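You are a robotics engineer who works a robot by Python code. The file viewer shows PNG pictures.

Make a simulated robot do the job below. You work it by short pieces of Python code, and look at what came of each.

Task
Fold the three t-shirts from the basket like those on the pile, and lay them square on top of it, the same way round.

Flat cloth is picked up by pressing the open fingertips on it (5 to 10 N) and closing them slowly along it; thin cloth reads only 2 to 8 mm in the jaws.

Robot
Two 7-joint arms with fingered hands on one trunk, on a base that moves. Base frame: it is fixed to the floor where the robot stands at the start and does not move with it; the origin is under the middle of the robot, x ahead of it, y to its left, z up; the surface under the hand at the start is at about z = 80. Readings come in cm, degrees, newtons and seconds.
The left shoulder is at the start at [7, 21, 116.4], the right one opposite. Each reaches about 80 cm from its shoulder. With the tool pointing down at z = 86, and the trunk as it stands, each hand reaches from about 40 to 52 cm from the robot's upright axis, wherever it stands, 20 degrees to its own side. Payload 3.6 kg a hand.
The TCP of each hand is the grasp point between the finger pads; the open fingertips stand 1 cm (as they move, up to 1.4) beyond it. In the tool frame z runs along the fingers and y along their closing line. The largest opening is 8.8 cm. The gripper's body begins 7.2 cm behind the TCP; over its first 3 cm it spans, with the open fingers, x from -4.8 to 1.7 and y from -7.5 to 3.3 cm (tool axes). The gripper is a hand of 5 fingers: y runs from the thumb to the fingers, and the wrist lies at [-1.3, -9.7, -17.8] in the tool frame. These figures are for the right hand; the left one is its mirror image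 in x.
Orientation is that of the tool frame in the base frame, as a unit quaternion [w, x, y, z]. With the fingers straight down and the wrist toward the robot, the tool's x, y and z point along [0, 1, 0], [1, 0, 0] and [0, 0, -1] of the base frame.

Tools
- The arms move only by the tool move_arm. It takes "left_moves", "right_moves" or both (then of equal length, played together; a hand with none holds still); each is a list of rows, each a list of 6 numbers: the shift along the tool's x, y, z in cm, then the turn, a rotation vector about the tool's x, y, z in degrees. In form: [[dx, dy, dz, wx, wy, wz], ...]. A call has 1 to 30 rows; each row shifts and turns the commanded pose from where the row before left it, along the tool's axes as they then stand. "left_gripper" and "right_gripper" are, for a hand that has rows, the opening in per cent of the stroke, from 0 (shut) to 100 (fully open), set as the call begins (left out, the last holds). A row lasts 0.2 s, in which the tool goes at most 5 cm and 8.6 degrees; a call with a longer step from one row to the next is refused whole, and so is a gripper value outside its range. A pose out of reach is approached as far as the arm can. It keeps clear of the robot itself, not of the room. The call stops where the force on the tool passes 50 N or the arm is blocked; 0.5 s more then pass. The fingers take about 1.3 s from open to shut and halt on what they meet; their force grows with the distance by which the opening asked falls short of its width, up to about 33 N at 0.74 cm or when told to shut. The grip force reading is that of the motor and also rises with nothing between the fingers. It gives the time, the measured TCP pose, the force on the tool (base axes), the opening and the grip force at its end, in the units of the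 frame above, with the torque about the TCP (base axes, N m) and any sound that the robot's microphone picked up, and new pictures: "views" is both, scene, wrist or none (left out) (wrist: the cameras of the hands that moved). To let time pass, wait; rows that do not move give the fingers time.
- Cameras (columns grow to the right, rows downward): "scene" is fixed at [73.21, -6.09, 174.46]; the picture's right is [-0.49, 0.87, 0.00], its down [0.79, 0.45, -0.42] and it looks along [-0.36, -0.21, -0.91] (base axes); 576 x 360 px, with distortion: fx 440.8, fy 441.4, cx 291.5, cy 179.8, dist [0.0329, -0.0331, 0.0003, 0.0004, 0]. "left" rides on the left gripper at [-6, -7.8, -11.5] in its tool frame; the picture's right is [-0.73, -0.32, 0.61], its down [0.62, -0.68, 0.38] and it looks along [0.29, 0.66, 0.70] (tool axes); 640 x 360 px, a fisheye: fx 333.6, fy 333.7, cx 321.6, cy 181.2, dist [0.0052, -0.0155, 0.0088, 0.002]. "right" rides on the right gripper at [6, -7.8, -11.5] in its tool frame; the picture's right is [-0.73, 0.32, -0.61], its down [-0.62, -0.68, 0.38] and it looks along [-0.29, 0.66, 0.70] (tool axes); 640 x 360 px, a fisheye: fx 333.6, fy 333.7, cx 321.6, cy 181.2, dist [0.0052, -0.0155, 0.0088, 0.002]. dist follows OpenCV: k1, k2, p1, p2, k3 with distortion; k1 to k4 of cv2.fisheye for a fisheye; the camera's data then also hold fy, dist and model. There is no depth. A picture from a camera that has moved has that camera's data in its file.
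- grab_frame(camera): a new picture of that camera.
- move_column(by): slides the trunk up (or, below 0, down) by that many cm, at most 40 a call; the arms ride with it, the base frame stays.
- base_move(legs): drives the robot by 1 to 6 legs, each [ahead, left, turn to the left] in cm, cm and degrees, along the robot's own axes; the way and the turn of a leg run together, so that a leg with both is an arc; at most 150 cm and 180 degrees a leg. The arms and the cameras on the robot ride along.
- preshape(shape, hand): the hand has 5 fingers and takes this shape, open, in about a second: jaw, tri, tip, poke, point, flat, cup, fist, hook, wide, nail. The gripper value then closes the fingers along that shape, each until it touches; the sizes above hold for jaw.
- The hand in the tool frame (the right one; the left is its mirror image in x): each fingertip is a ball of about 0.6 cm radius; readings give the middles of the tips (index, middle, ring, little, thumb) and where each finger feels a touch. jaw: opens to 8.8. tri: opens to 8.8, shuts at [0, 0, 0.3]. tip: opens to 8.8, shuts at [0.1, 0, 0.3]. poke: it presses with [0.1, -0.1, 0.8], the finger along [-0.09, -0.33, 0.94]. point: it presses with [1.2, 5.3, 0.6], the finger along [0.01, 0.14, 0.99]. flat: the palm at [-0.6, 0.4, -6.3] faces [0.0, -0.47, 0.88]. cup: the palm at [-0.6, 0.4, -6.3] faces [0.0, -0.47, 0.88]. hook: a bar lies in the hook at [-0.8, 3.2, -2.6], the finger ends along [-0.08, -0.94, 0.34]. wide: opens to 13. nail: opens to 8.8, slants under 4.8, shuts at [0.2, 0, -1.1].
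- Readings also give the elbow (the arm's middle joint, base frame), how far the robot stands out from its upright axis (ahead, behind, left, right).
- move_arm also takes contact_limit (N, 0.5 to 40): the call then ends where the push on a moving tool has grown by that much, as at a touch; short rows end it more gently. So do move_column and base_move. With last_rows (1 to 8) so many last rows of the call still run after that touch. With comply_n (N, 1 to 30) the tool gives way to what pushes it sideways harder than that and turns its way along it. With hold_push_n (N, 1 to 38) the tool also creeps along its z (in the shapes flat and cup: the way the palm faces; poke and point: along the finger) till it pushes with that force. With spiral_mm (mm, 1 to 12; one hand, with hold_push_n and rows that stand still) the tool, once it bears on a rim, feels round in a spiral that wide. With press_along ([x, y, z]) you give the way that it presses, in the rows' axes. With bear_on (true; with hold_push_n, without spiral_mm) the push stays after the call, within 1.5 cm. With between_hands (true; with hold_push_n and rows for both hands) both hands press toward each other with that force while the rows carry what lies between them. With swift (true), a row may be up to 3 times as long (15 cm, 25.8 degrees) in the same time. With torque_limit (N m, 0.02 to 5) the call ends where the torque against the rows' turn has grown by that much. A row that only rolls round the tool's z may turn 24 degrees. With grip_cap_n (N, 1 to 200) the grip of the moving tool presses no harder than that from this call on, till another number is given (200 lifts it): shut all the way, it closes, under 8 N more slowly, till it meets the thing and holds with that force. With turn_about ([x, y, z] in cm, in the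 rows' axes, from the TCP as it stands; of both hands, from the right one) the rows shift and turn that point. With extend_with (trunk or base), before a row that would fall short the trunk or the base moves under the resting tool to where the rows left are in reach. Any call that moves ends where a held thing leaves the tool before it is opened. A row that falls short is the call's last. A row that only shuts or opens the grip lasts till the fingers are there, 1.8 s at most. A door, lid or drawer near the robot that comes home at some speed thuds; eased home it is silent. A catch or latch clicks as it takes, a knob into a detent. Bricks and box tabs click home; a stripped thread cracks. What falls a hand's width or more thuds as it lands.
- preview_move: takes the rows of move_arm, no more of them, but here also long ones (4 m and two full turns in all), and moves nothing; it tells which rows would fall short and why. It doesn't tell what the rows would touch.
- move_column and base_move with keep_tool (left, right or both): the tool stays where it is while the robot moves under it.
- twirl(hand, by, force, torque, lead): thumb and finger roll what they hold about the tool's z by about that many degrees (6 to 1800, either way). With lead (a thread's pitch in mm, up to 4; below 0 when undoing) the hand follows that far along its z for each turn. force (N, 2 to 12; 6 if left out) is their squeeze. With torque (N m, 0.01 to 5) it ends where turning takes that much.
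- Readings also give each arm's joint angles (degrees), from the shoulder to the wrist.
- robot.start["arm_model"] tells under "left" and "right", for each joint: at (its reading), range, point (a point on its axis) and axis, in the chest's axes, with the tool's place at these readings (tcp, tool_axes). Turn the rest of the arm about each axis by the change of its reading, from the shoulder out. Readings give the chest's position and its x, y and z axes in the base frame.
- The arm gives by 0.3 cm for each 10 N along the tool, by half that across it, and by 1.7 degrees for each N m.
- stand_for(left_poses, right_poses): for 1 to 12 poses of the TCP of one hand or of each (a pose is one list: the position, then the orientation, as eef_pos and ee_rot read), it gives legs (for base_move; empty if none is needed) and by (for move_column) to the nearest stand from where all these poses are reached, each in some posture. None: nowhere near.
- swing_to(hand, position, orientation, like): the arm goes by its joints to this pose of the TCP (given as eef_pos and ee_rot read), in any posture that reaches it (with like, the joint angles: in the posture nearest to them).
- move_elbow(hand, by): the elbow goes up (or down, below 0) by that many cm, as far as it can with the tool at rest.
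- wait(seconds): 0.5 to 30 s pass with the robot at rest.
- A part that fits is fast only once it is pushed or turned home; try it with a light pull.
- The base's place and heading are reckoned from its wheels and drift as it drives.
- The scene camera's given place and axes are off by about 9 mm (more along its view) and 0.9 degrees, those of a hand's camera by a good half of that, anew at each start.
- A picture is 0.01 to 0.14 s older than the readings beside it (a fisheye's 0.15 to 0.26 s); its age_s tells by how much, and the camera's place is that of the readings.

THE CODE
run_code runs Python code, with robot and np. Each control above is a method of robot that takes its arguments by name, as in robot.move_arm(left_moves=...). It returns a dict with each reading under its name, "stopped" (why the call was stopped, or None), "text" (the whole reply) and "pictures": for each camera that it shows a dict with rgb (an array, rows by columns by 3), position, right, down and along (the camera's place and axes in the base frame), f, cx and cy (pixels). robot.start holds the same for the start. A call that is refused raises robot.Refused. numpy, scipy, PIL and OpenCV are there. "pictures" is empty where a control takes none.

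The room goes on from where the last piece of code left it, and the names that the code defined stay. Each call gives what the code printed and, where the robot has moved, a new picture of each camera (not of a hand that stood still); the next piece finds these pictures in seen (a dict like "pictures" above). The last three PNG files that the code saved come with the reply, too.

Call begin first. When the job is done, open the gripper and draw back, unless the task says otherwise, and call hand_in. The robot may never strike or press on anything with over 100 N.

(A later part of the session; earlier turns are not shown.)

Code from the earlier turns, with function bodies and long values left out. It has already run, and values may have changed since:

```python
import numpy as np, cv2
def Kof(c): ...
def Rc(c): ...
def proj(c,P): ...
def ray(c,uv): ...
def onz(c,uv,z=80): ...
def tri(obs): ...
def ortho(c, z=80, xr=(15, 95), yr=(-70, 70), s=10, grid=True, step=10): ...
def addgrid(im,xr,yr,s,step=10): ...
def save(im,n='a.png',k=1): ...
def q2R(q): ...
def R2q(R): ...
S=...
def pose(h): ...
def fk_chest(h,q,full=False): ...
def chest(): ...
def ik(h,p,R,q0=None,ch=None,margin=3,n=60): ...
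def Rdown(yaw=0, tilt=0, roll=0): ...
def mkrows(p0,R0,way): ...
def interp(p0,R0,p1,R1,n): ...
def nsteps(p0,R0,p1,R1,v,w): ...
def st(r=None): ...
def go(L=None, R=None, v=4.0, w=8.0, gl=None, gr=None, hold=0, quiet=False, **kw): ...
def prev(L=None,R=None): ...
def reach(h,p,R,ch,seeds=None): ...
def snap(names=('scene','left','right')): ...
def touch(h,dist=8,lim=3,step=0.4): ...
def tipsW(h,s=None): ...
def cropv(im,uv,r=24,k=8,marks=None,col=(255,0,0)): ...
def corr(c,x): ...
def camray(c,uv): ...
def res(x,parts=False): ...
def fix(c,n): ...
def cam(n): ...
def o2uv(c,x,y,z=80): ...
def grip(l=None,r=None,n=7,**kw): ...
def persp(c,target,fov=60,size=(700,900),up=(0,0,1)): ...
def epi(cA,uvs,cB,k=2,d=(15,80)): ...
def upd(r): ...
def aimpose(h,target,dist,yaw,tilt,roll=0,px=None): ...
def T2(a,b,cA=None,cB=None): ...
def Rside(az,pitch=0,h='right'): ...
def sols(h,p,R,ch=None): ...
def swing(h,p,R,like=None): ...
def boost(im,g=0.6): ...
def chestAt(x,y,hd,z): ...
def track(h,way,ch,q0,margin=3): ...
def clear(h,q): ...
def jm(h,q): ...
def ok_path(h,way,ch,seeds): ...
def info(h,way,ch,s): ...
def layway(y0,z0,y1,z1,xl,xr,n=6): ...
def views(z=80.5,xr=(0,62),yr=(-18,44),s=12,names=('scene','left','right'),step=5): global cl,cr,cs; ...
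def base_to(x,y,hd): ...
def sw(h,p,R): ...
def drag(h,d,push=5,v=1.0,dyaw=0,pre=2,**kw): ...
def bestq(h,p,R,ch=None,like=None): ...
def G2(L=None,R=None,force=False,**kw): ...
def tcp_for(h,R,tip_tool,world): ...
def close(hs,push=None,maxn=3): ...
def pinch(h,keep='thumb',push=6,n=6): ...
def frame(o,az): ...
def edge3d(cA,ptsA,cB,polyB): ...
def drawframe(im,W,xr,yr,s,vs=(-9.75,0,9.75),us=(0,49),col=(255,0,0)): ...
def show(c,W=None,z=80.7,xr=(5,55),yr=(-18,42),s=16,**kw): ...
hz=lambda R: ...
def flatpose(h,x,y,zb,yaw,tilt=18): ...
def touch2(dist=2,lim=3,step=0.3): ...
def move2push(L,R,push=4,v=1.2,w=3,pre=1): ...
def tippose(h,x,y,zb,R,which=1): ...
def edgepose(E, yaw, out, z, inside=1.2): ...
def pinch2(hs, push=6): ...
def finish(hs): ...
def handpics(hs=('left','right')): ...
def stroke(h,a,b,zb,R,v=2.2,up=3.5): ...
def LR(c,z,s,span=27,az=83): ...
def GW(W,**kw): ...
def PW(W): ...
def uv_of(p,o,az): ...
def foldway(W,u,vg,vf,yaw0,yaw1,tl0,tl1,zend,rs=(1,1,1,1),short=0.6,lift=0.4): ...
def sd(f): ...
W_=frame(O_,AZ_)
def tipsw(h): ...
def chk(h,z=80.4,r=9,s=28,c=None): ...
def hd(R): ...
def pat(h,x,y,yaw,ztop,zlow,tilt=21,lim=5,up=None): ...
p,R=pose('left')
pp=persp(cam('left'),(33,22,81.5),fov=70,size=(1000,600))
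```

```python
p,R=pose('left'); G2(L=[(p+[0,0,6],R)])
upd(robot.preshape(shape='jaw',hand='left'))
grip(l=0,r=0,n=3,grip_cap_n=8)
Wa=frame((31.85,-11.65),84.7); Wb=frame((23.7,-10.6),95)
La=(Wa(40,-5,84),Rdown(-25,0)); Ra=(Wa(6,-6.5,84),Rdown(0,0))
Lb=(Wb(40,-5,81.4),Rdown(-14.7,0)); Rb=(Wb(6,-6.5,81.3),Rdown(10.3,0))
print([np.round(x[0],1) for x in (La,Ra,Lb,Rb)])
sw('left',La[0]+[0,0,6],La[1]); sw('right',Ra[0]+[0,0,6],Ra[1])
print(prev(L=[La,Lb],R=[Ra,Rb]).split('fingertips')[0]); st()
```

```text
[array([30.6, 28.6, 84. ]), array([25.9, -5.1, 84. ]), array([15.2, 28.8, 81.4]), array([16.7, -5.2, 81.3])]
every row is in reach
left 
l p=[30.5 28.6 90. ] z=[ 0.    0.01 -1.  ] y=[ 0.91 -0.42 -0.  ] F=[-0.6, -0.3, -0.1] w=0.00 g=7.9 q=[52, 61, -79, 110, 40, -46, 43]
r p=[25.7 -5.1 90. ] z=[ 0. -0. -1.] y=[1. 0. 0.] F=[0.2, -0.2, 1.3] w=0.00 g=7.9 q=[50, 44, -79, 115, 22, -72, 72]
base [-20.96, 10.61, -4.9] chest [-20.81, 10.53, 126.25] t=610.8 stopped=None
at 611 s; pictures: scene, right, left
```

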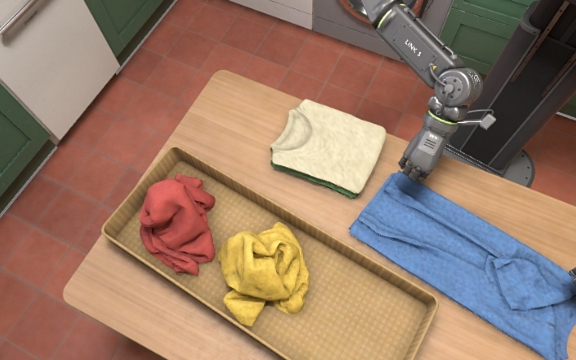

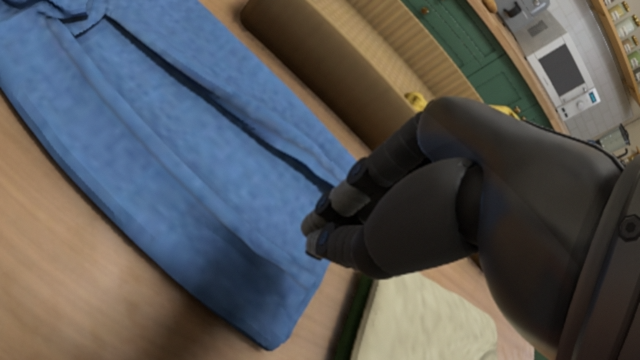

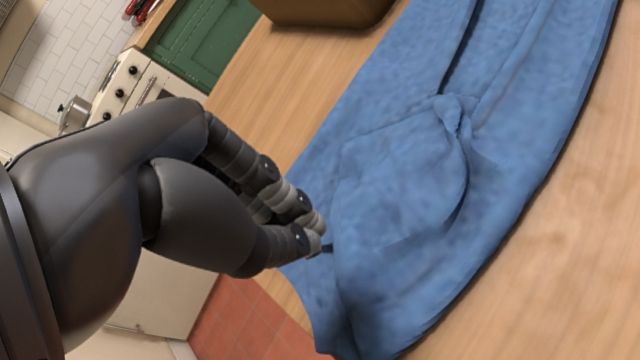

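```python
G2(L=[(La[0]-[0,0,0.8],La[1])],R=[(Ra[0]-[0,0,1.2],Ra[1])],v=3)
touch2(dist=2.7)
pl,Rl=pose('left'); pr,Rr=pose('right'); print(pl,pr)
Lm=((La[0]+Lb[0])/2,Rdown(-19.85,0)); Rm=((Ra[0]+Rb[0])/2,Rdown(5.15,0)); Lm[0][2]=pl[2]; Rm[0][2]=pr[2]
move2push(Lm,Rm,push=4,v=1.1)
st()
save(show(cam('scene'),frame((27.8,-11.1),89.85)),'a.png')
```

```text
[30.62 28.58 81.39] [26.18 -4.85 81.35]
l p=[23.  28.8 81.3] z=[ 0.   -0.01 -1.  ] y=[ 0.94 -0.34  0.01] F=[1.2, -0.2, 3.7] w=0.00 g=7.9 q=[30, 61, -74, 113, 14, -44, 62]
r p=[21.3 -5.3 81.4] z=[ 0.  0. -1.] y=[1.   0.09 0.  ] F=[1.2, 0.7, 3.7] w=0.00 g=8.1 q=[38, 44, -82, 111, 9, -61, 73]
base [-20.96, 10.61, -4.9] chest [-20.85, 10.62, 126.18] t=621.4 stopped=None
at 621 s; pictures: scene, right, left, a.png
```

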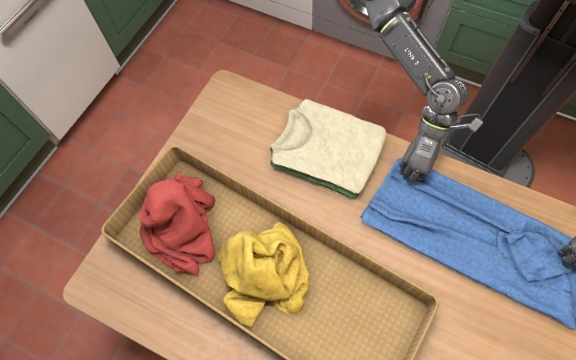

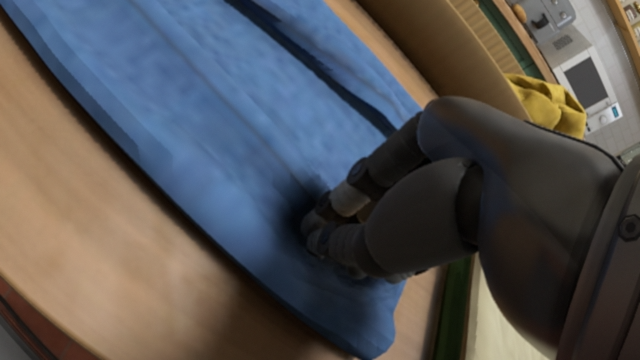

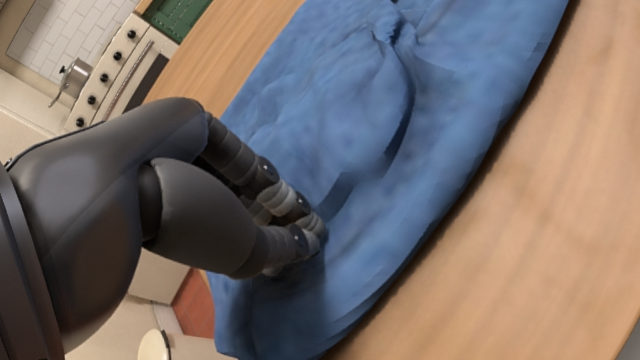

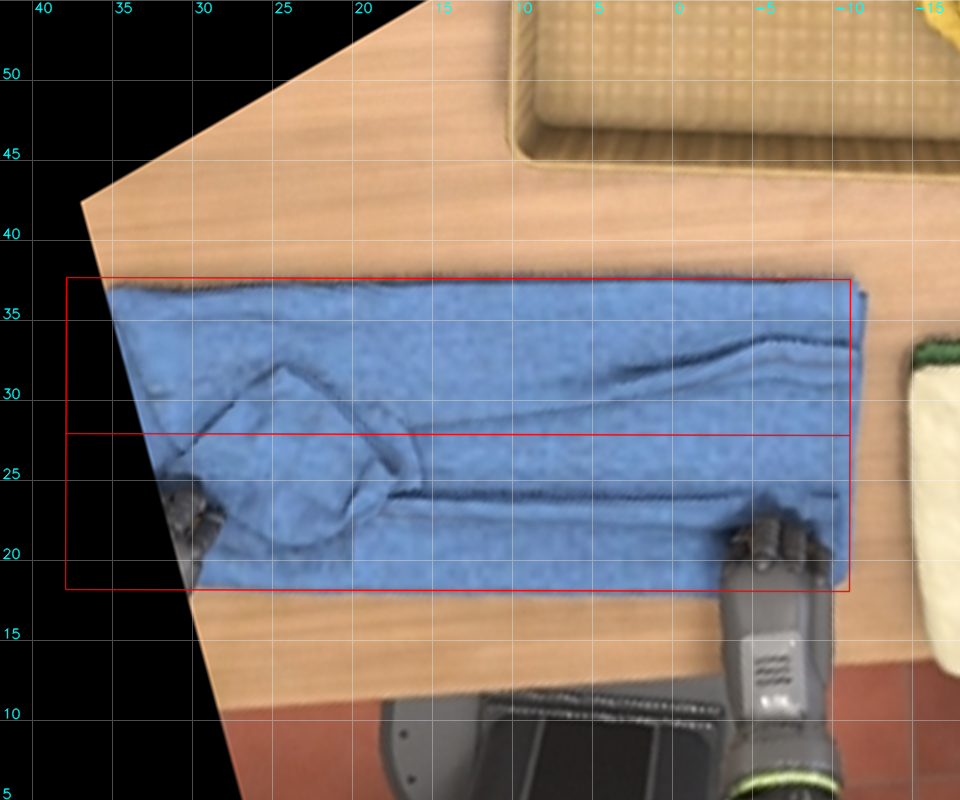

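```python
Lb[0][2]=81.35; Rb[0][2]=81.35
move2push(Lb,Rb,push=4,v=1.1)
pl,Rl=pose('left'); pr,Rr=pose('right')
G2(L=[(pl+[0,0,2],Rl)],R=[(pr+[0,0,2],Rr)],v=1.5)
upd(robot.move_column(by=10))
st()
save(show(cam('scene'),Wb),'a.png')
```

```text
l p=[15.  28.8 92.9] z=[-0.    0.01 -1.  ] y=[ 0.97 -0.25 -0.  ] F=[0.7, -0.4, 0.4] w=0.00 g=7.9 q=[19, 66, -72, 128, 0, -56, 74]
r p=[16.5 -5.1 93. ] z=[-0. -0. -1.] y=[ 0.98  0.18 -0.  ] F=[0.4, 0.0, -0.3] w=0.00 g=7.7 q=[36, 50, -83, 121, 6, -63, 72]
base [-20.96, 10.61, -4.9] chest [-20.76, 10.44, 136.25] t=626.9 stopped=None
at 627 s; pictures: scene, right, left, a.png
```

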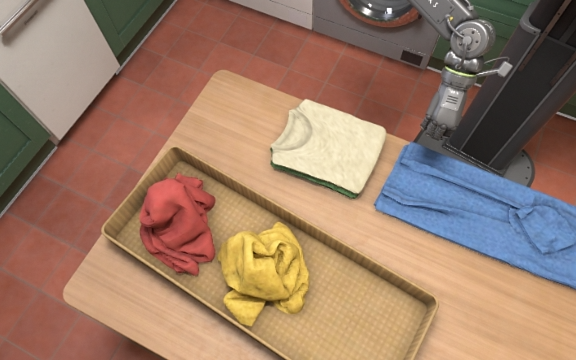

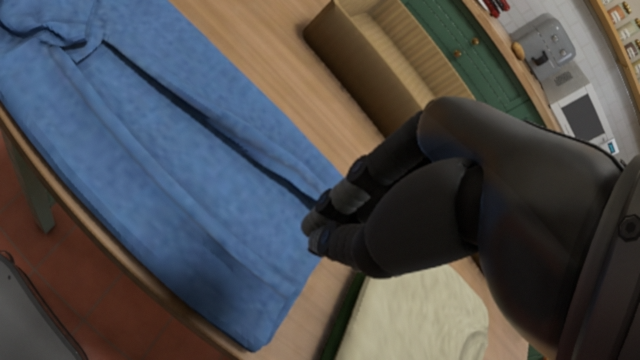

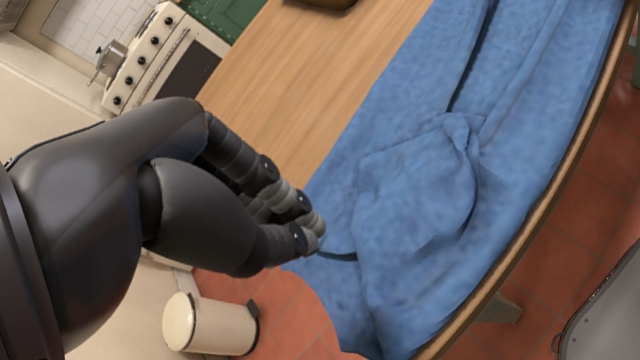

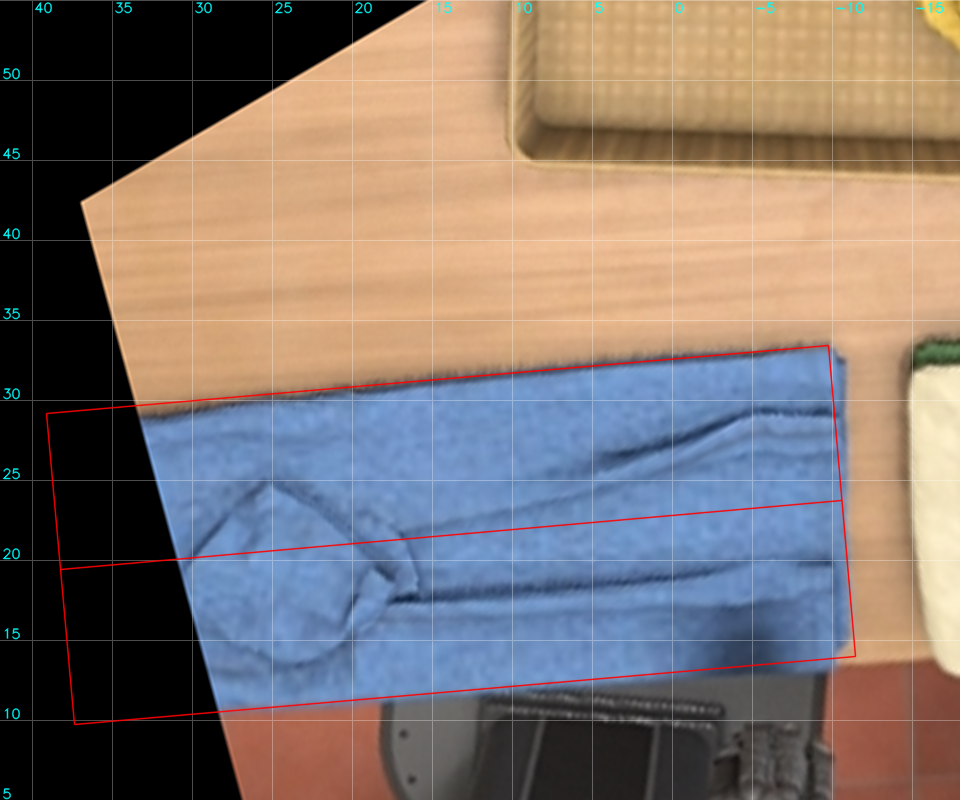

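```python
sd(bestq); sd(ik)
G2(L=[(pose('left')[0]+[6,0,8],Rdown(-30,0))],R=[(pose('right')[0]+[6,-6,8],Rdown(20,0))])
base_to(-22,-19,-8)
st()
```

```text
bestq : NOM build_l0 (60, 60, -60, 100, 80, -50, 20) list_extend build_l0 (70, 40, -110, 100, 40, -50, 70) list_extend build_l0 (30, 70, -40, 90, 100, -30, -20) list_extend build_l0 (100, 40, -120, 100, 30, 30, 60) list_extend build_l0 (80, 70, -100, 100, 120, -30, -50) list_extend build_l6 =>sd; like to L1 like build_l1 =>sd; None =>best; sd get_iter to L5 =>s; ik + NULL h, p R, s ch call5 unpack_sequence =>q, e; e 0.2 bool(<) to L3 to L2 np array + NULL|self AM h binary_subscr 'range' binary_subscr call1 =>rg, q; rg mean + NULL|self 1 call1 - rg None None build_slice 1 build_t2 binary_subscr rg None None build_slice 0 build_t2 binary_subscr - / 2 * 4 ** sum + NULL|self call0 q NOM - 100 / 2 ** sum + NULL|self call0 + =>c; best to L4 c, best 0 binary_subscr bool(<) to L4 to L2 c, q build_t2 =>best; to L2 end_for pop_top best to L6 None return_value best 1 binary_subscr return_value 

ik : ch to L1 ch to L2 chest + NULL call0 unpack_sequence =>cp, cR; cR T np array + NULL|self p call1 cp - @ =>pc, cR; T R @ =>Rc_; np array + NULL|self AM h binary_subscr 'range' binary_subscr call1 =>rg, rg; None None build_slice 0 build_t2 binary_subscr margin + =>lo, rg; None None build_slice 1 build_t2 binary_subscr margin - =>hi; np clip + NULL|self np array + NULL|self q0 to L3 q0 to L4 S h '_joint angles' + binary_subscr float call2 lo, hi call3 =>q; range + NULL n call1 get_iter extended_arg to L12 =>it; fk_chest + NULL h, q True call3 unpack_sequence =>T; =>RR; =>pts; =>axs; np r_ pc T - 20 Rot from_matrix + NULL|self Rc_ RR T @ call1 as_rotvec + NULL|self call0 * build_t2 binary_subscr =>e; np linalg norm + NULL|self e call1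 0.05 bool(<) to L6 pop_top extended_arg to L13 np r_ np cross + NULL|self axs T pts - call2 T 20 axs T * build_t2 binary_subscr =>J; np ones + NULL|self 7 bool call2 =>act; range + NULL 3 call1 get_iter to L9 =>_; J act * =>Ja; np degrees + NULL|self Ja T np linalg solve + NULL|self Ja Ja T @ 2 np eye + NULL|self 6 call1 * + e call2 @ call1 =>dq; q, lo 1e-06 + <= dq 0 < & q, hi 1e-06 - >= dq 0 > & | =>b; b act & any + NULL|self call0 to_bool to L8 pop_top to L10 act b unary_invert &= =>act; to L7 end_for pop_top np abs + NULL|self dq call1 max + NULL|self call0 =>m; m 20 bool(>) to L11 dq 20 m / *= =>dq; np clip + NULL|self q dq + lo, hi call3 =>q; extended_arg to L5 end_for pop_top q np linalg norm + NULL|self e call1 build_t2 return_value 

l p=[ 21.1  -2.6 101. ] z=[-0. -0. -1.] y=[ 0.84 -0.55 -0.  ] F=[0.5, -0.1, 0.6] w=0.00 g=7.6 q=[37, 72, -69, 129, 32, -47, 46]
r p=[ 20.5 -42.5 101.3] z=[-0. -0. -1.] y=[ 0.96  0.29 -0.  ] F=[0.7, 0.4, -0.6] w=0.00 g=8.1 q=[51, 61, -80, 121, 34, -51, 49]
base [-21.64, -19.02, -7.8] chest [-21.63, -18.74, 136.25] t=630.2 stopped=None
at 630 s; pictures: scene, right, left
```

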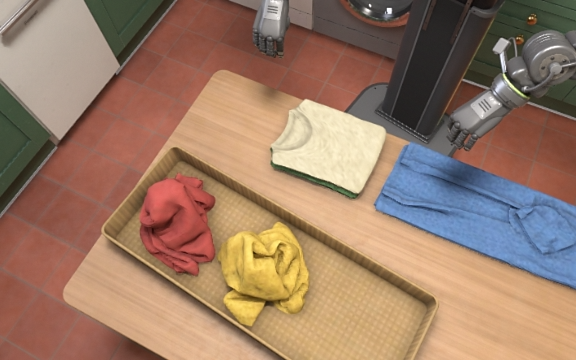

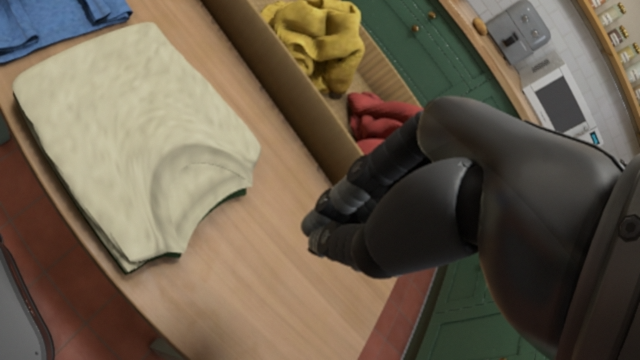

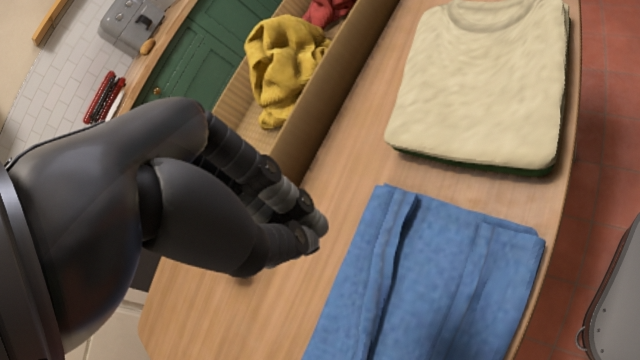

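```python
upd(robot.move_column(by=-9))
HR=edgepose((16.4,-10.85),76,'thumb',82.4); HL=edgepose((29.3,-10.9),-76,'fingers',82.4)
dl=np.array([2.75,-26.1,0])
def hemway(pL,RL,pR,RR,zend=84.6,ztop=91.5):
    o=[]
    for f,z in [(0.04,86),(0.2,ztop-1.5),(0.45,ztop),(0.7,ztop-0.7),(0.88,zend+2.8),(1.0,zend)]:
        a=pL+dl*f+[0,0.4*f,0]; b=pR+dl*f-[0,0.4*f,0]; a[2]=b[2]=z
        o.append(((a,RL),(b,RR)))
    return o
for h,P in (('left',HL),('right',HR)):
    print(h,np.round(P[0],1),np.round(bestq(h,P[0]+[0,0,5],P[1])),np.round(bestq(h,P[0]+dl+[0,0,3],P[1])))
sw('left',HL[0]+[0,2,9],HL[1]); sw('right',HR[0]+[0,0,9],HR[1])
st()
PW([(HL,HR)]+hemway(*HL,*HR))
```

```text
left [29.  -9.7 82.4] [ 49.  48. -72.  93.  82. -47. -35.] [ 58.   3. -81.  53.  74. -44. -25.]
right [16.7 -9.7 82.4] [ 51.  13. -88.  95.  53. -45.  -2.] [ 43.  47. -73.  97.  89. -44. -52.]
l p=[29.2 -7.6 91.3] z=[-0.    0.03 -1.  ] y=[ 0.25 -0.97 -0.03] F=[-0.2, 0.4, -0.7] w=0.00 g=7.8 q=[50, 54, -68, 98, 84, -51, -34]
r p=[16.7 -9.6 91.4] z=[ 0.02  0.07 -1.  ] y=[0.24 0.97 0.07] F=[-1.2, 0.1, 1.1] w=0.00 g=8.1 q=[65, 13, -98, 100, 56, -41, 10]
base [-21.64, -19.02, -7.8] chest [-21.42, -19.01, 127.37] t=635.5 stopped=None
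every row is in reach
left
at 635 s; pictures: scene, right, left
```

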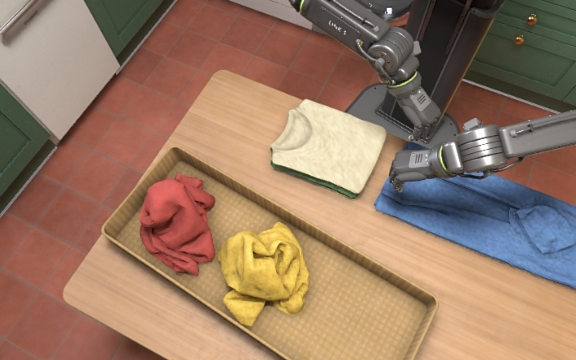

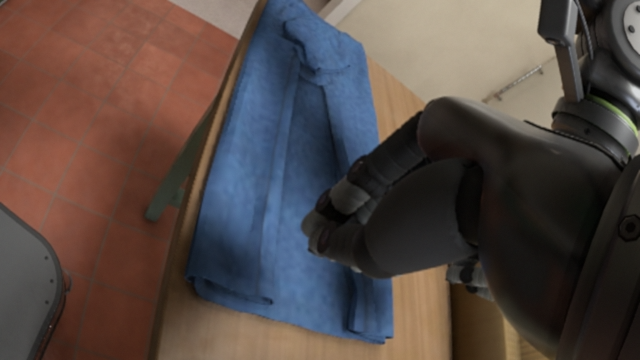

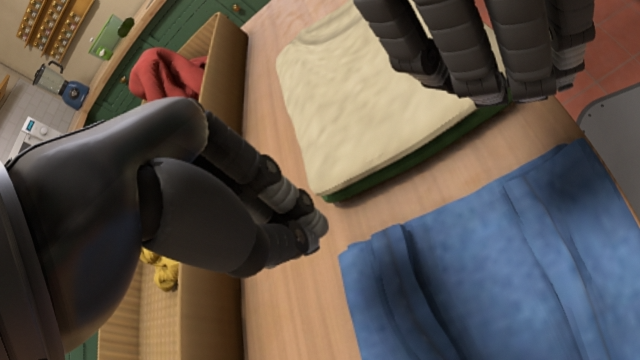

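```python
G2(L=[(HL[0]+[0,0,3],HL[1])],R=[(HR[0]+[0,0,3],HR[1])],gl=45,gr=45,hold=3,v=3)
st()
save(np.hstack([chk('left',80.3),chk('right',80.3)]),'a.png')
```

```text
l p=[28.7 -9.9 85.5] z=[-0.01  0.03 -1.  ] y=[ 0.24 -0.97 -0.03] F=[0.2, -0.5, -0.2] w=3.78 g=0.0 q=[45, 47, -70, 91, 81, -46, -37]
r p=[16.7 -9.6 85.4] z=[ 0.01  0.08 -1.  ] y=[0.24 0.97 0.08] F=[0.7, 0.0, -0.2] w=3.89 g=0.1 q=[59, 12, -101, 92, 54, -34, 6]
base [-21.64, -19.02, -7.8] chest [-21.42, -19.0, 127.37] t=637.1 stopped=None
at 637 s; pictures: scene, right, left, a.png
```

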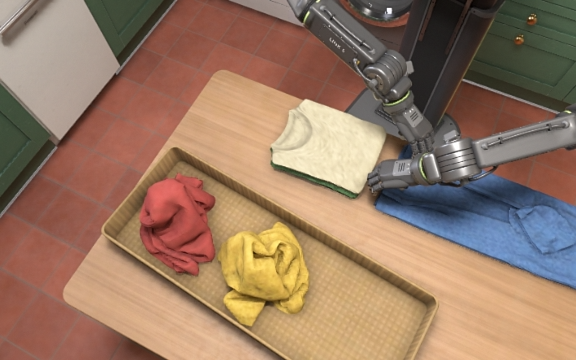

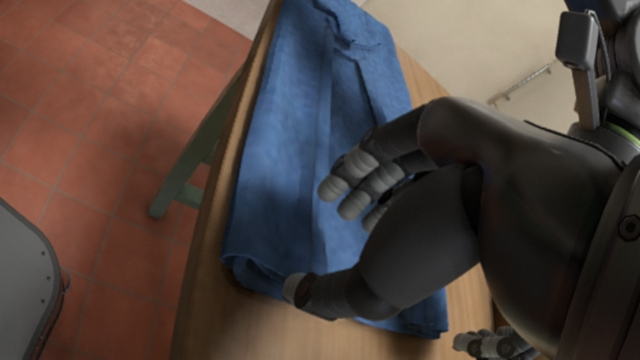

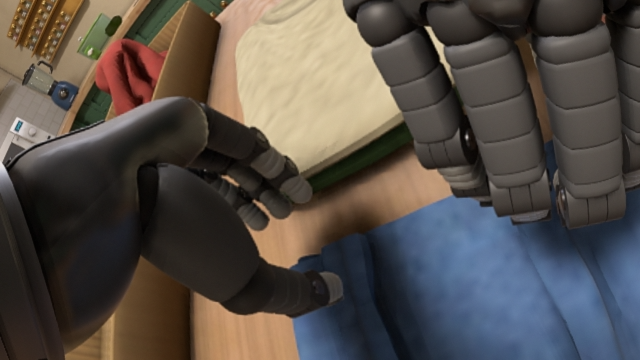

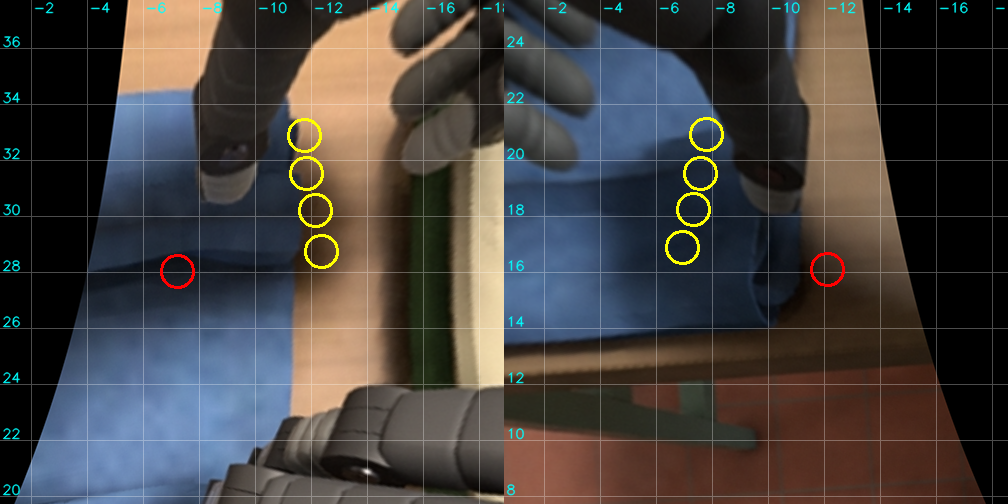

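```python
HR=edgepose((15.8,-10.6),80,'thumb',82.6); HL=edgepose((30.6,-11.2),-83,'fingers',82.6)
G2(L=[(HL[0]+[0,0,1.5],HL[1]),HL],R=[(HR[0]+[0,0,1.5],HR[1]),HR],v=2)
touch2(dist=2.4)
st()
a=np.hstack([chk('left',80.3),chk('right',80.3)])
pinch2({'left':'thumb','right':'fingers'})
st()
h1=handpics()
save(a,'a.png'); save(h1,'b.png',2)
```

```text
l p=[ 30.6 -10.   81.3] z=[-0.01  0.04 -1.  ] y=[ 0.12 -0.99 -0.04] F=[-0.5, -0.1, 1.8] w=3.82 g=0.2 q=[45, 39, -69, 75, 89, -48, -56]
r p=[16.  -9.6 81.2] z=[ 0.01  0.07 -1.  ] y=[0.17 0.98 0.07] F=[-0.3, -0.1, 1.1] w=3.95 g=0.1 q=[57, 9, -105, 84, 60, -28, -5]
base [-21.64, -19.02, -7.8] chest [-21.42, -19.0, 127.36] t=642.1 stopped=stopped in row 7 (right hand): the force on the tool changed by as much as was asked; the commanded pose now lies on the row's line, as far along as the tool got
l p=[30.4 -9.  81. ] z=[-0.    0.03 -1.  ] y=[ 0.12 -0.99 -0.03] F=[-0.8, 0.7, 1.8] w=1.45 g=7.1 q=[44, 40, -69, 75, 90, -48, -58]
r p=[16.2 -8.5 81.3] z=[ 0.01  0.07 -1.  ] y=[0.17 0.98 0.07] F=[0.2, -0.1, 3.0] w=1.40 g=3.8 q=[56, 7, -104, 82, 61, -28, -5]
base [-21.64, -19.02, -7.8] chest [-21.69, -18.84, 127.35] t=643.6 stopped=None
at 644 s; pictures: scene, right, left, a.png, b.png
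```

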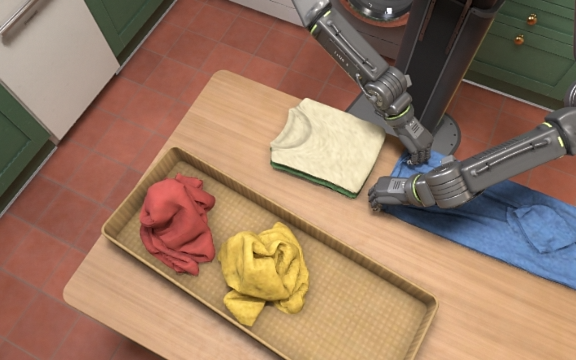

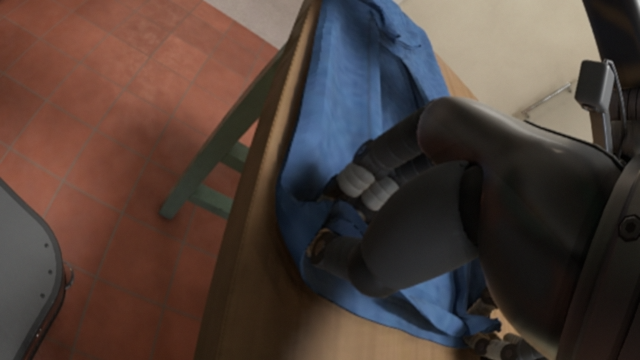

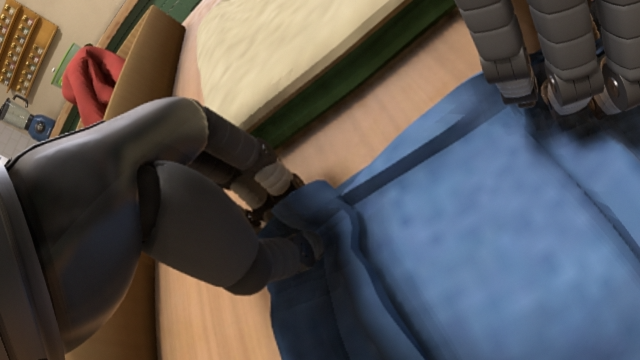

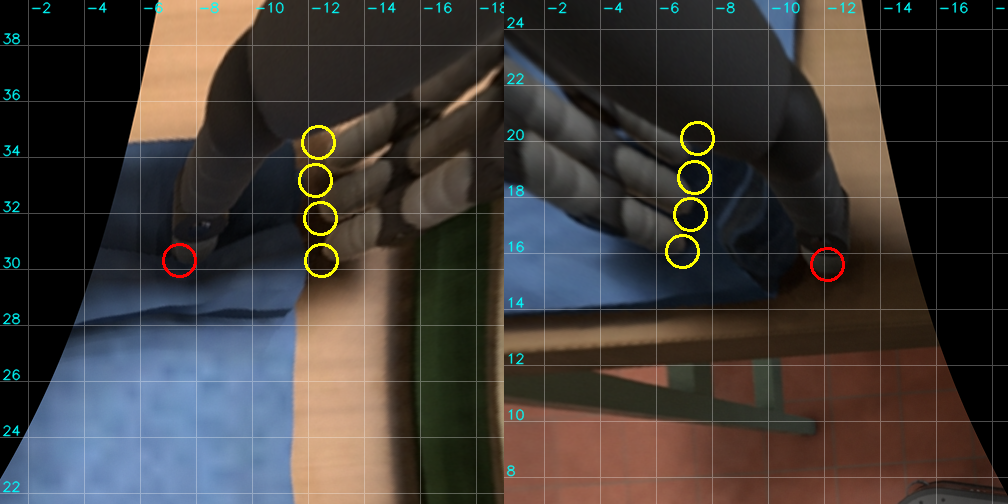

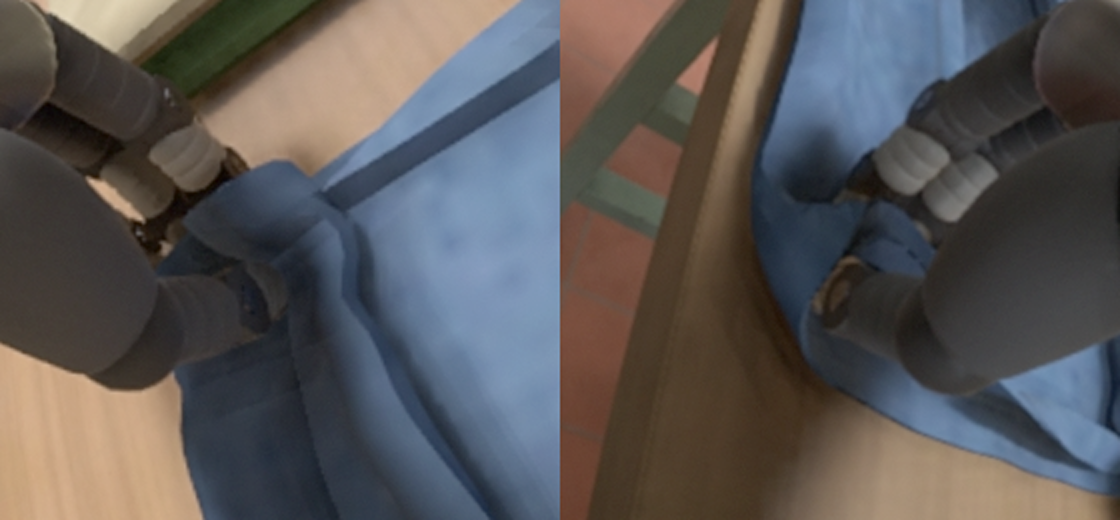

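```python
finish(['left','right'])
pl,Rl=pose('left'); pr,Rr=pose('right')
PL0,PR0=(pl.copy(),Rl.copy()),(pr.copy(),Rr.copy())
go(L=[(pl+[0,0,2],Rl),(pl+[0.3,-0.3,4.5],Rl)],R=[(pr+[0,0,2],Rr),(pr+[-0.1,-0.3,4.3],Rr)],v=0.7)
st()
save(np.vstack([boost(cam('left')['rgb'],0.8),boost(cam('right')['rgb'],0.8)]),'a.png',1.5)
```

```text
l p=[31.  -9.2 85.5] z=[-0.    0.03 -1.  ] y=[ 0.12 -0.99 -0.03] F=[-0.3, -0.4, -0.3] w=0.63 g=12.3 q=[47, 44, -68, 82, 89, -52, -52]
r p=[16.  -8.8 85.3] z=[ 0.01  0.07 -1.  ] y=[0.17 0.98 0.07] F=[0.2, -0.5, -0.3] w=0.38 g=11.9 q=[60, 10, -102, 91, 59, -34, 0]
base [-21.64, -19.02, -7.8] chest [-21.66, -18.94, 127.28] t=646.9 stopped=None
at 647 s; pictures: scene, right, left, a.png
```

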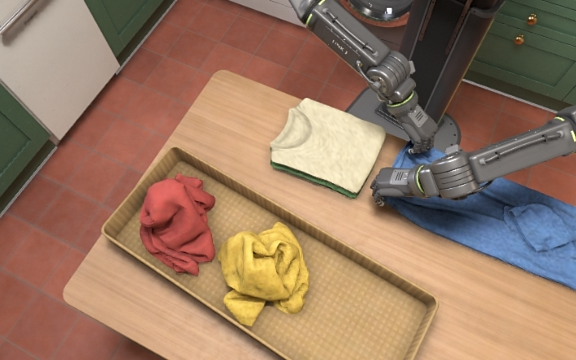

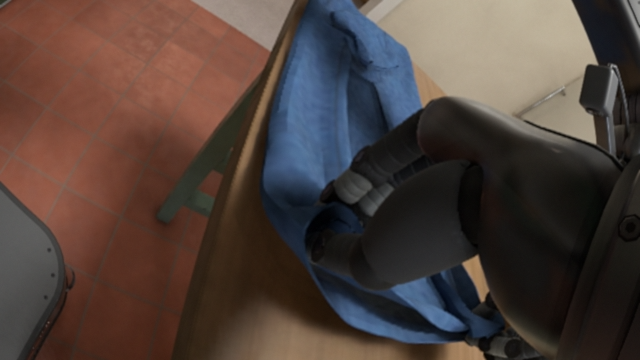

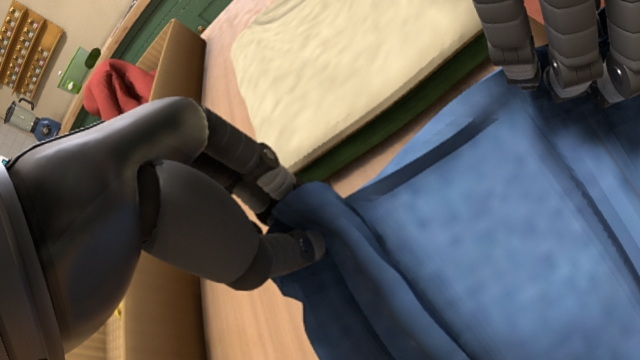

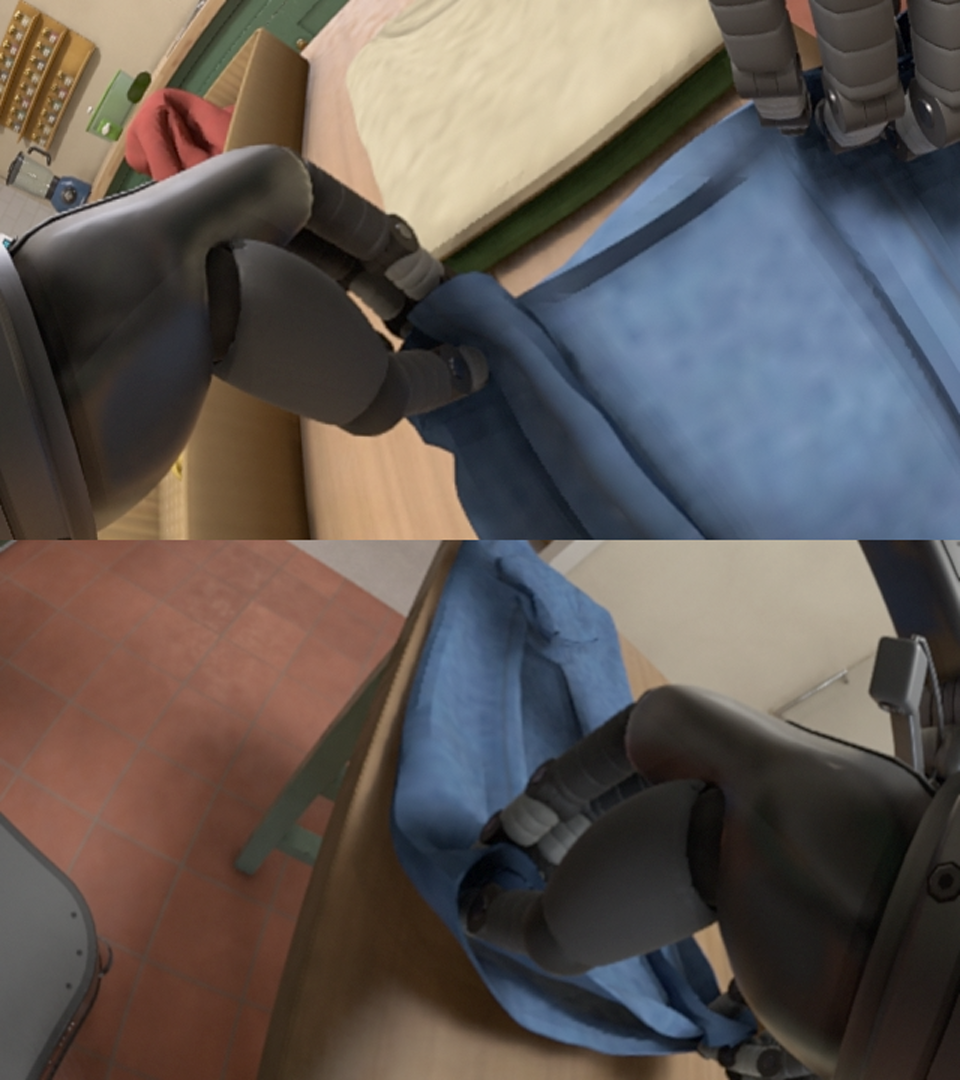

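```python
def hemway(pL,RL,pR,RR,fz):
    o=[]
    for f,z in fz:
        a=pL+dl*f+[0,0.4*f,0]; b=pR+dl*f-[0,0.4*f,0]; a[2]=b[2]=z
        o.append(((a,RL),(b,RR)))
    return o
Wh=hemway(*PL0,*PR0,[(0.08,89),(0.25,93),(0.5,94),(0.72,93),(0.88,90),(0.96,86.5),(1.0,84.8)])
GW(Wh[:5],v=1.8)
st()
P_=frame((26.0,-37.1),95.8)
save(show(cam('scene'),P_,z=83,xr=(5,45),yr=(-45,20),s=15),'a.png')
```

```text
l p=[ 32.6 -31.8  90.1] z=[-0.    0.04 -1.  ] y=[ 0.12 -0.99 -0.04] F=[-0.9, 0.3, -0.3] w=0.58 g=11.9 q=[59, 11, -72, 64, 76, -54, -32]
r p=[ 18.6 -31.6  90.2] z=[ 0.01  0.07 -1.  ] y=[0.17 0.98 0.07] F=[0.1, 0.5, 0.4] w=0.38 g=12.1 q=[67, 46, -98, 106, 94, -35, -41]
base [-21.64, -19.02, -7.8] chest [-21.43, -19.16, 127.48] t=652.0 stopped=None
at 652 s; pictures: scene, right, left, a.png
```

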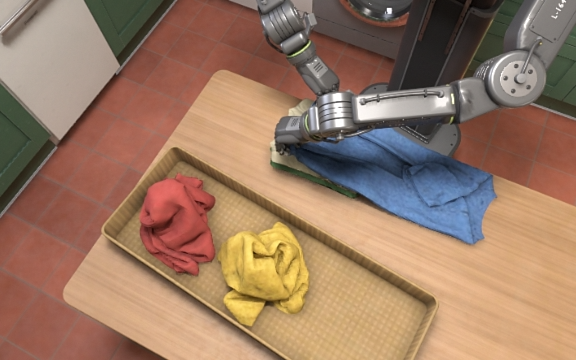

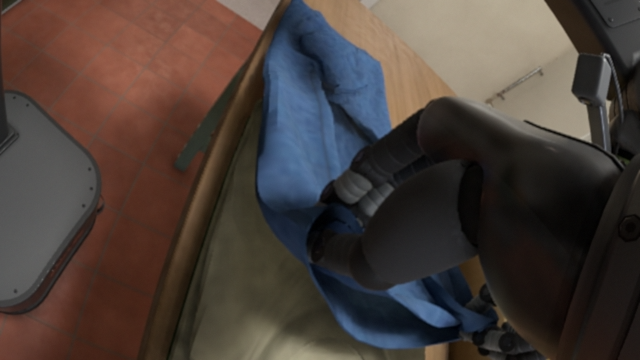

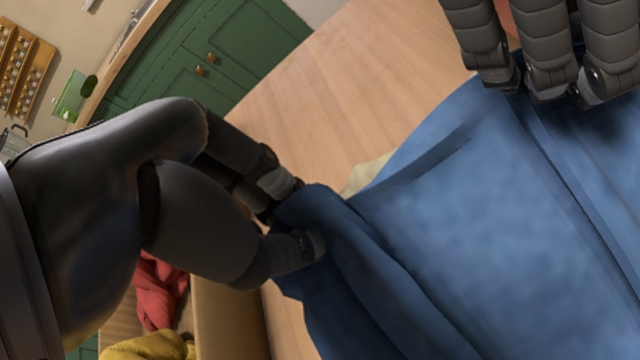

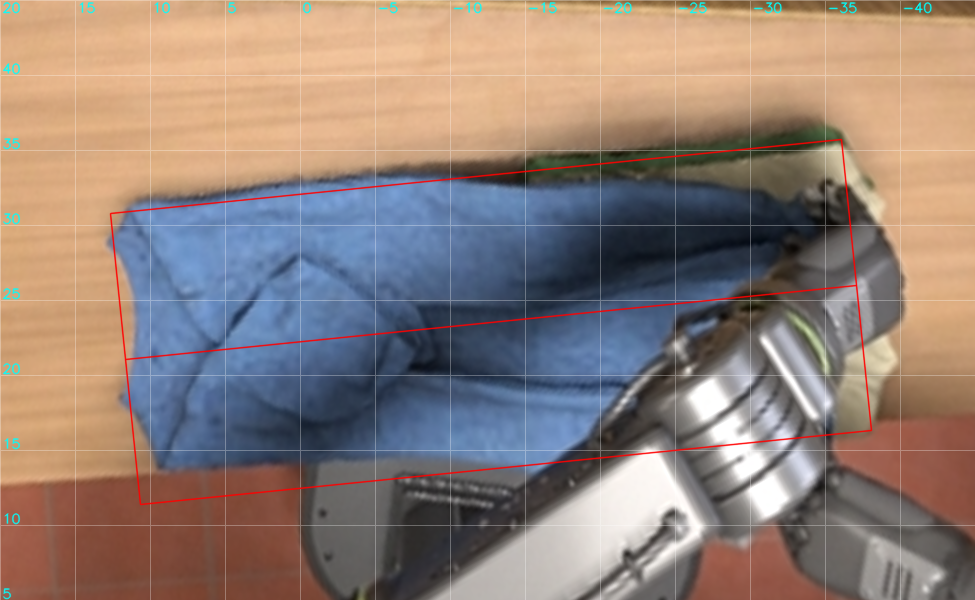

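```python
GW(Wh[5:],v=1.0)
st()
save(show(cam('scene'),P_,z=83.5,xr=(5,45),yr=(-45,20),s=15),'a.png')
save(np.vstack([boost(cam('left')['rgb'],0.8),boost(cam('right')['rgb'],0.8)]),'b.png',1.5)
```

```text
l p=[ 33.4 -34.5  85.3] z=[ 0.    0.04 -1.  ] y=[ 0.12 -0.99 -0.04] F=[-1.9, 5.7, 10.9] w=0.62 g=11.9 q=[57, -1, -71, 42, 78, -50, -45]
r p=[ 19.  -34.7  85.4] z=[ 0.02  0.08 -1.  ] y=[0.17 0.98 0.08] F=[-1.0, 4.8, 15.2] w=0.39 g=11.9 q=[60, 47, -97, 96, 103, -34, -58]
base [-21.64, -19.01, -7.8] chest [-21.84, -18.91, 127.36] t=654.5 stopped=None
at 655 s; pictures: scene, right, left, a.png, b.png
```

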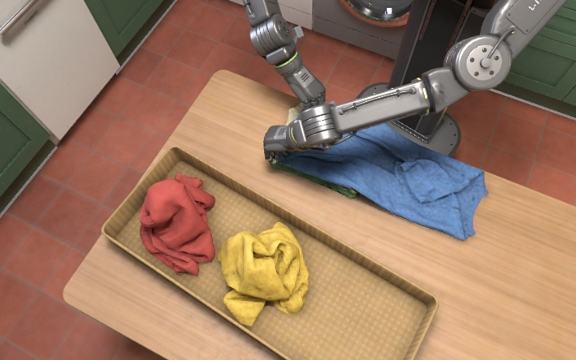

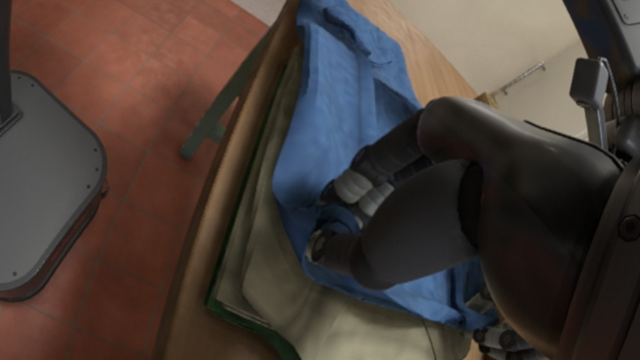

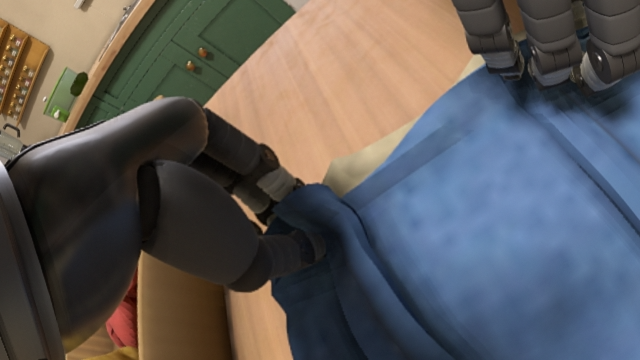

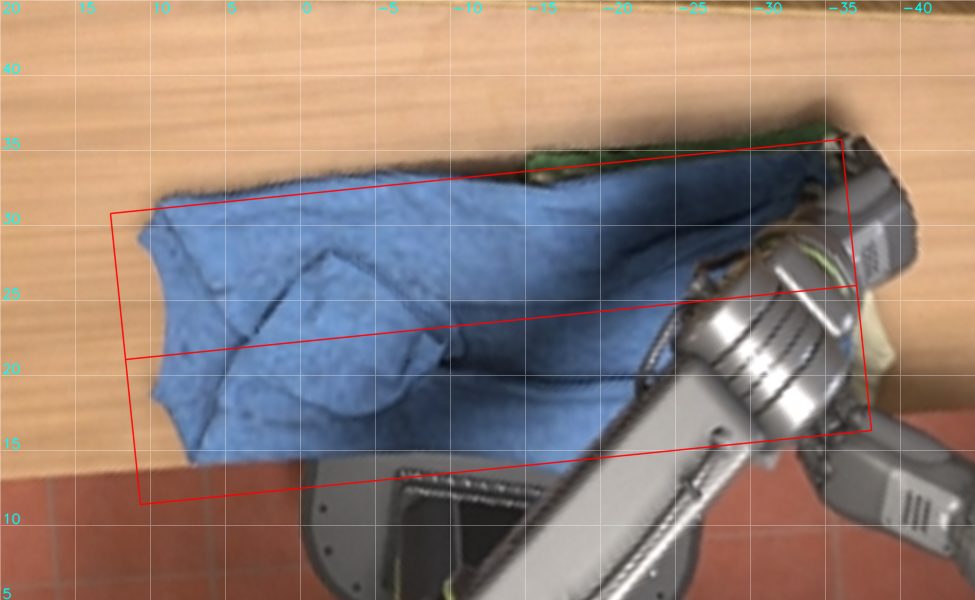

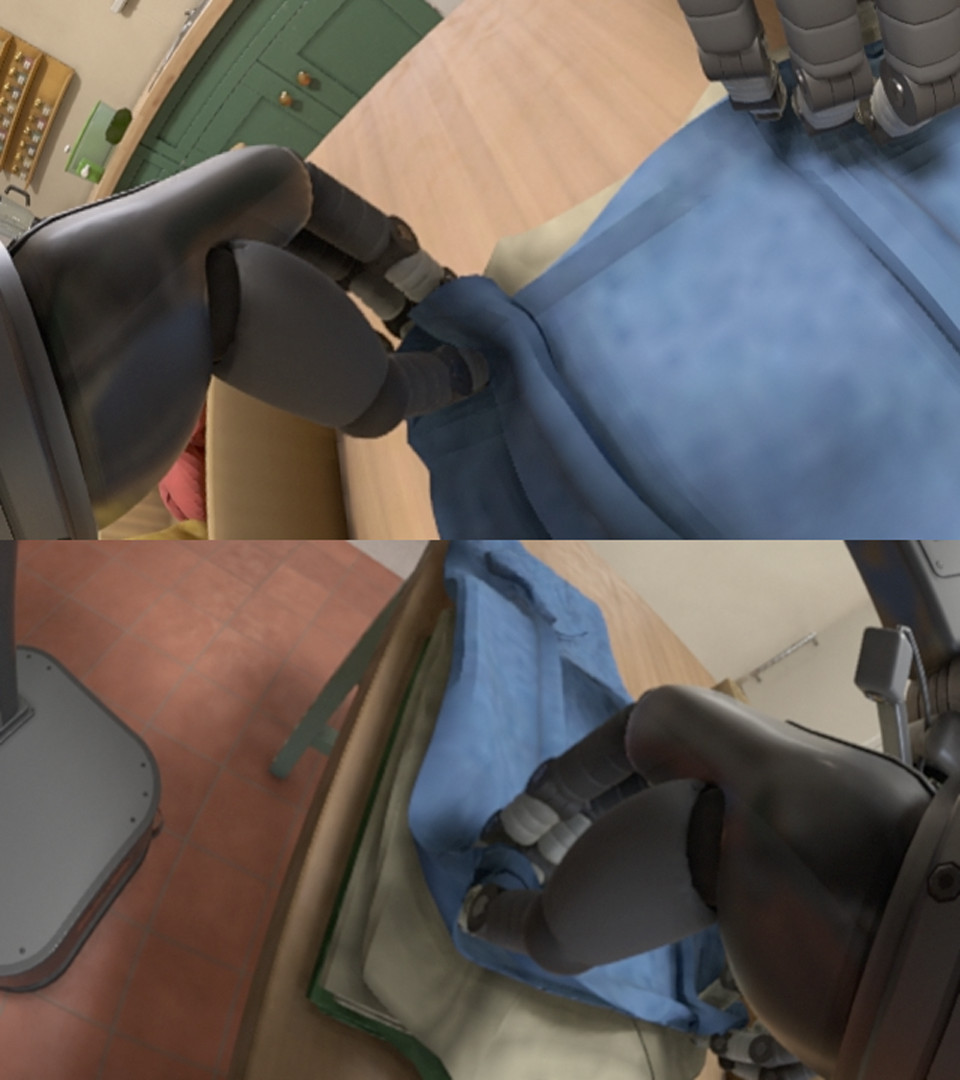

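```python
upd(robot.move_arm(left_moves=[[0,0,-0.9,0,0,0]],right_moves=[[0,0,-0.9,0,0,0]]))
st()
grip(l=42,r=42,n=5)
pl,Rl=pose('left'); pr,Rr=pose('right')
go(L=[(pl+[0,0,2],Rl),(pl+[0,0,6],Rl)],R=[(pr+[0,0,2],Rr),(pr+[0,0,6],Rr)],v=1.2)
st()
save(np.vstack([boost(cam('left')['rgb'],0.8),boost(cam('right')['rgb'],0.8)]),'b.png',1.5)
```

```text
l p=[ 33.5 -34.7  85.6] z=[ 0.    0.04 -1.  ] y=[ 0.12 -0.99 -0.04] F=[-1.3, -0.4, 0.5] w=0.58 g=12.2 q=[57, 0, -72, 46, 77, -50, -43]
r p=[ 18.9 -35.   85.6] z=[ 0.01  0.07 -1.  ] y=[0.17 0.98 0.07] F=[0.8, 1.4, 0.0] w=0.39 g=12.1 q=[61, 48, -97, 98, 102, -34, -56]
base [-21.63, -19.04, -7.8] chest [-21.61, -19.13, 127.33] t=655.5 stopped=None
l p=[ 33.5 -34.9  91.7] z=[ 0.    0.04 -1.  ] y=[ 0.12 -0.99 -0.04] F=[0.2, -0.1, -0.6] w=3.64 g=0.1 q=[62, 5, -73, 57, 77, -55, -33]
r p=[ 18.9 -35.1  91.6] z=[ 0.01  0.07 -1.  ] y=[0.17 0.98 0.07] F=[0.3, -0.4, 0.0] w=3.72 g=0.0 q=[67, 52, -96, 106, 100, -38, -48]
base [-21.64, -19.02, -7.8] chest [-21.58, -19.17, 127.35] t=659.4 stopped=None
at 659 s; pictures: scene, right, left, b.png
```

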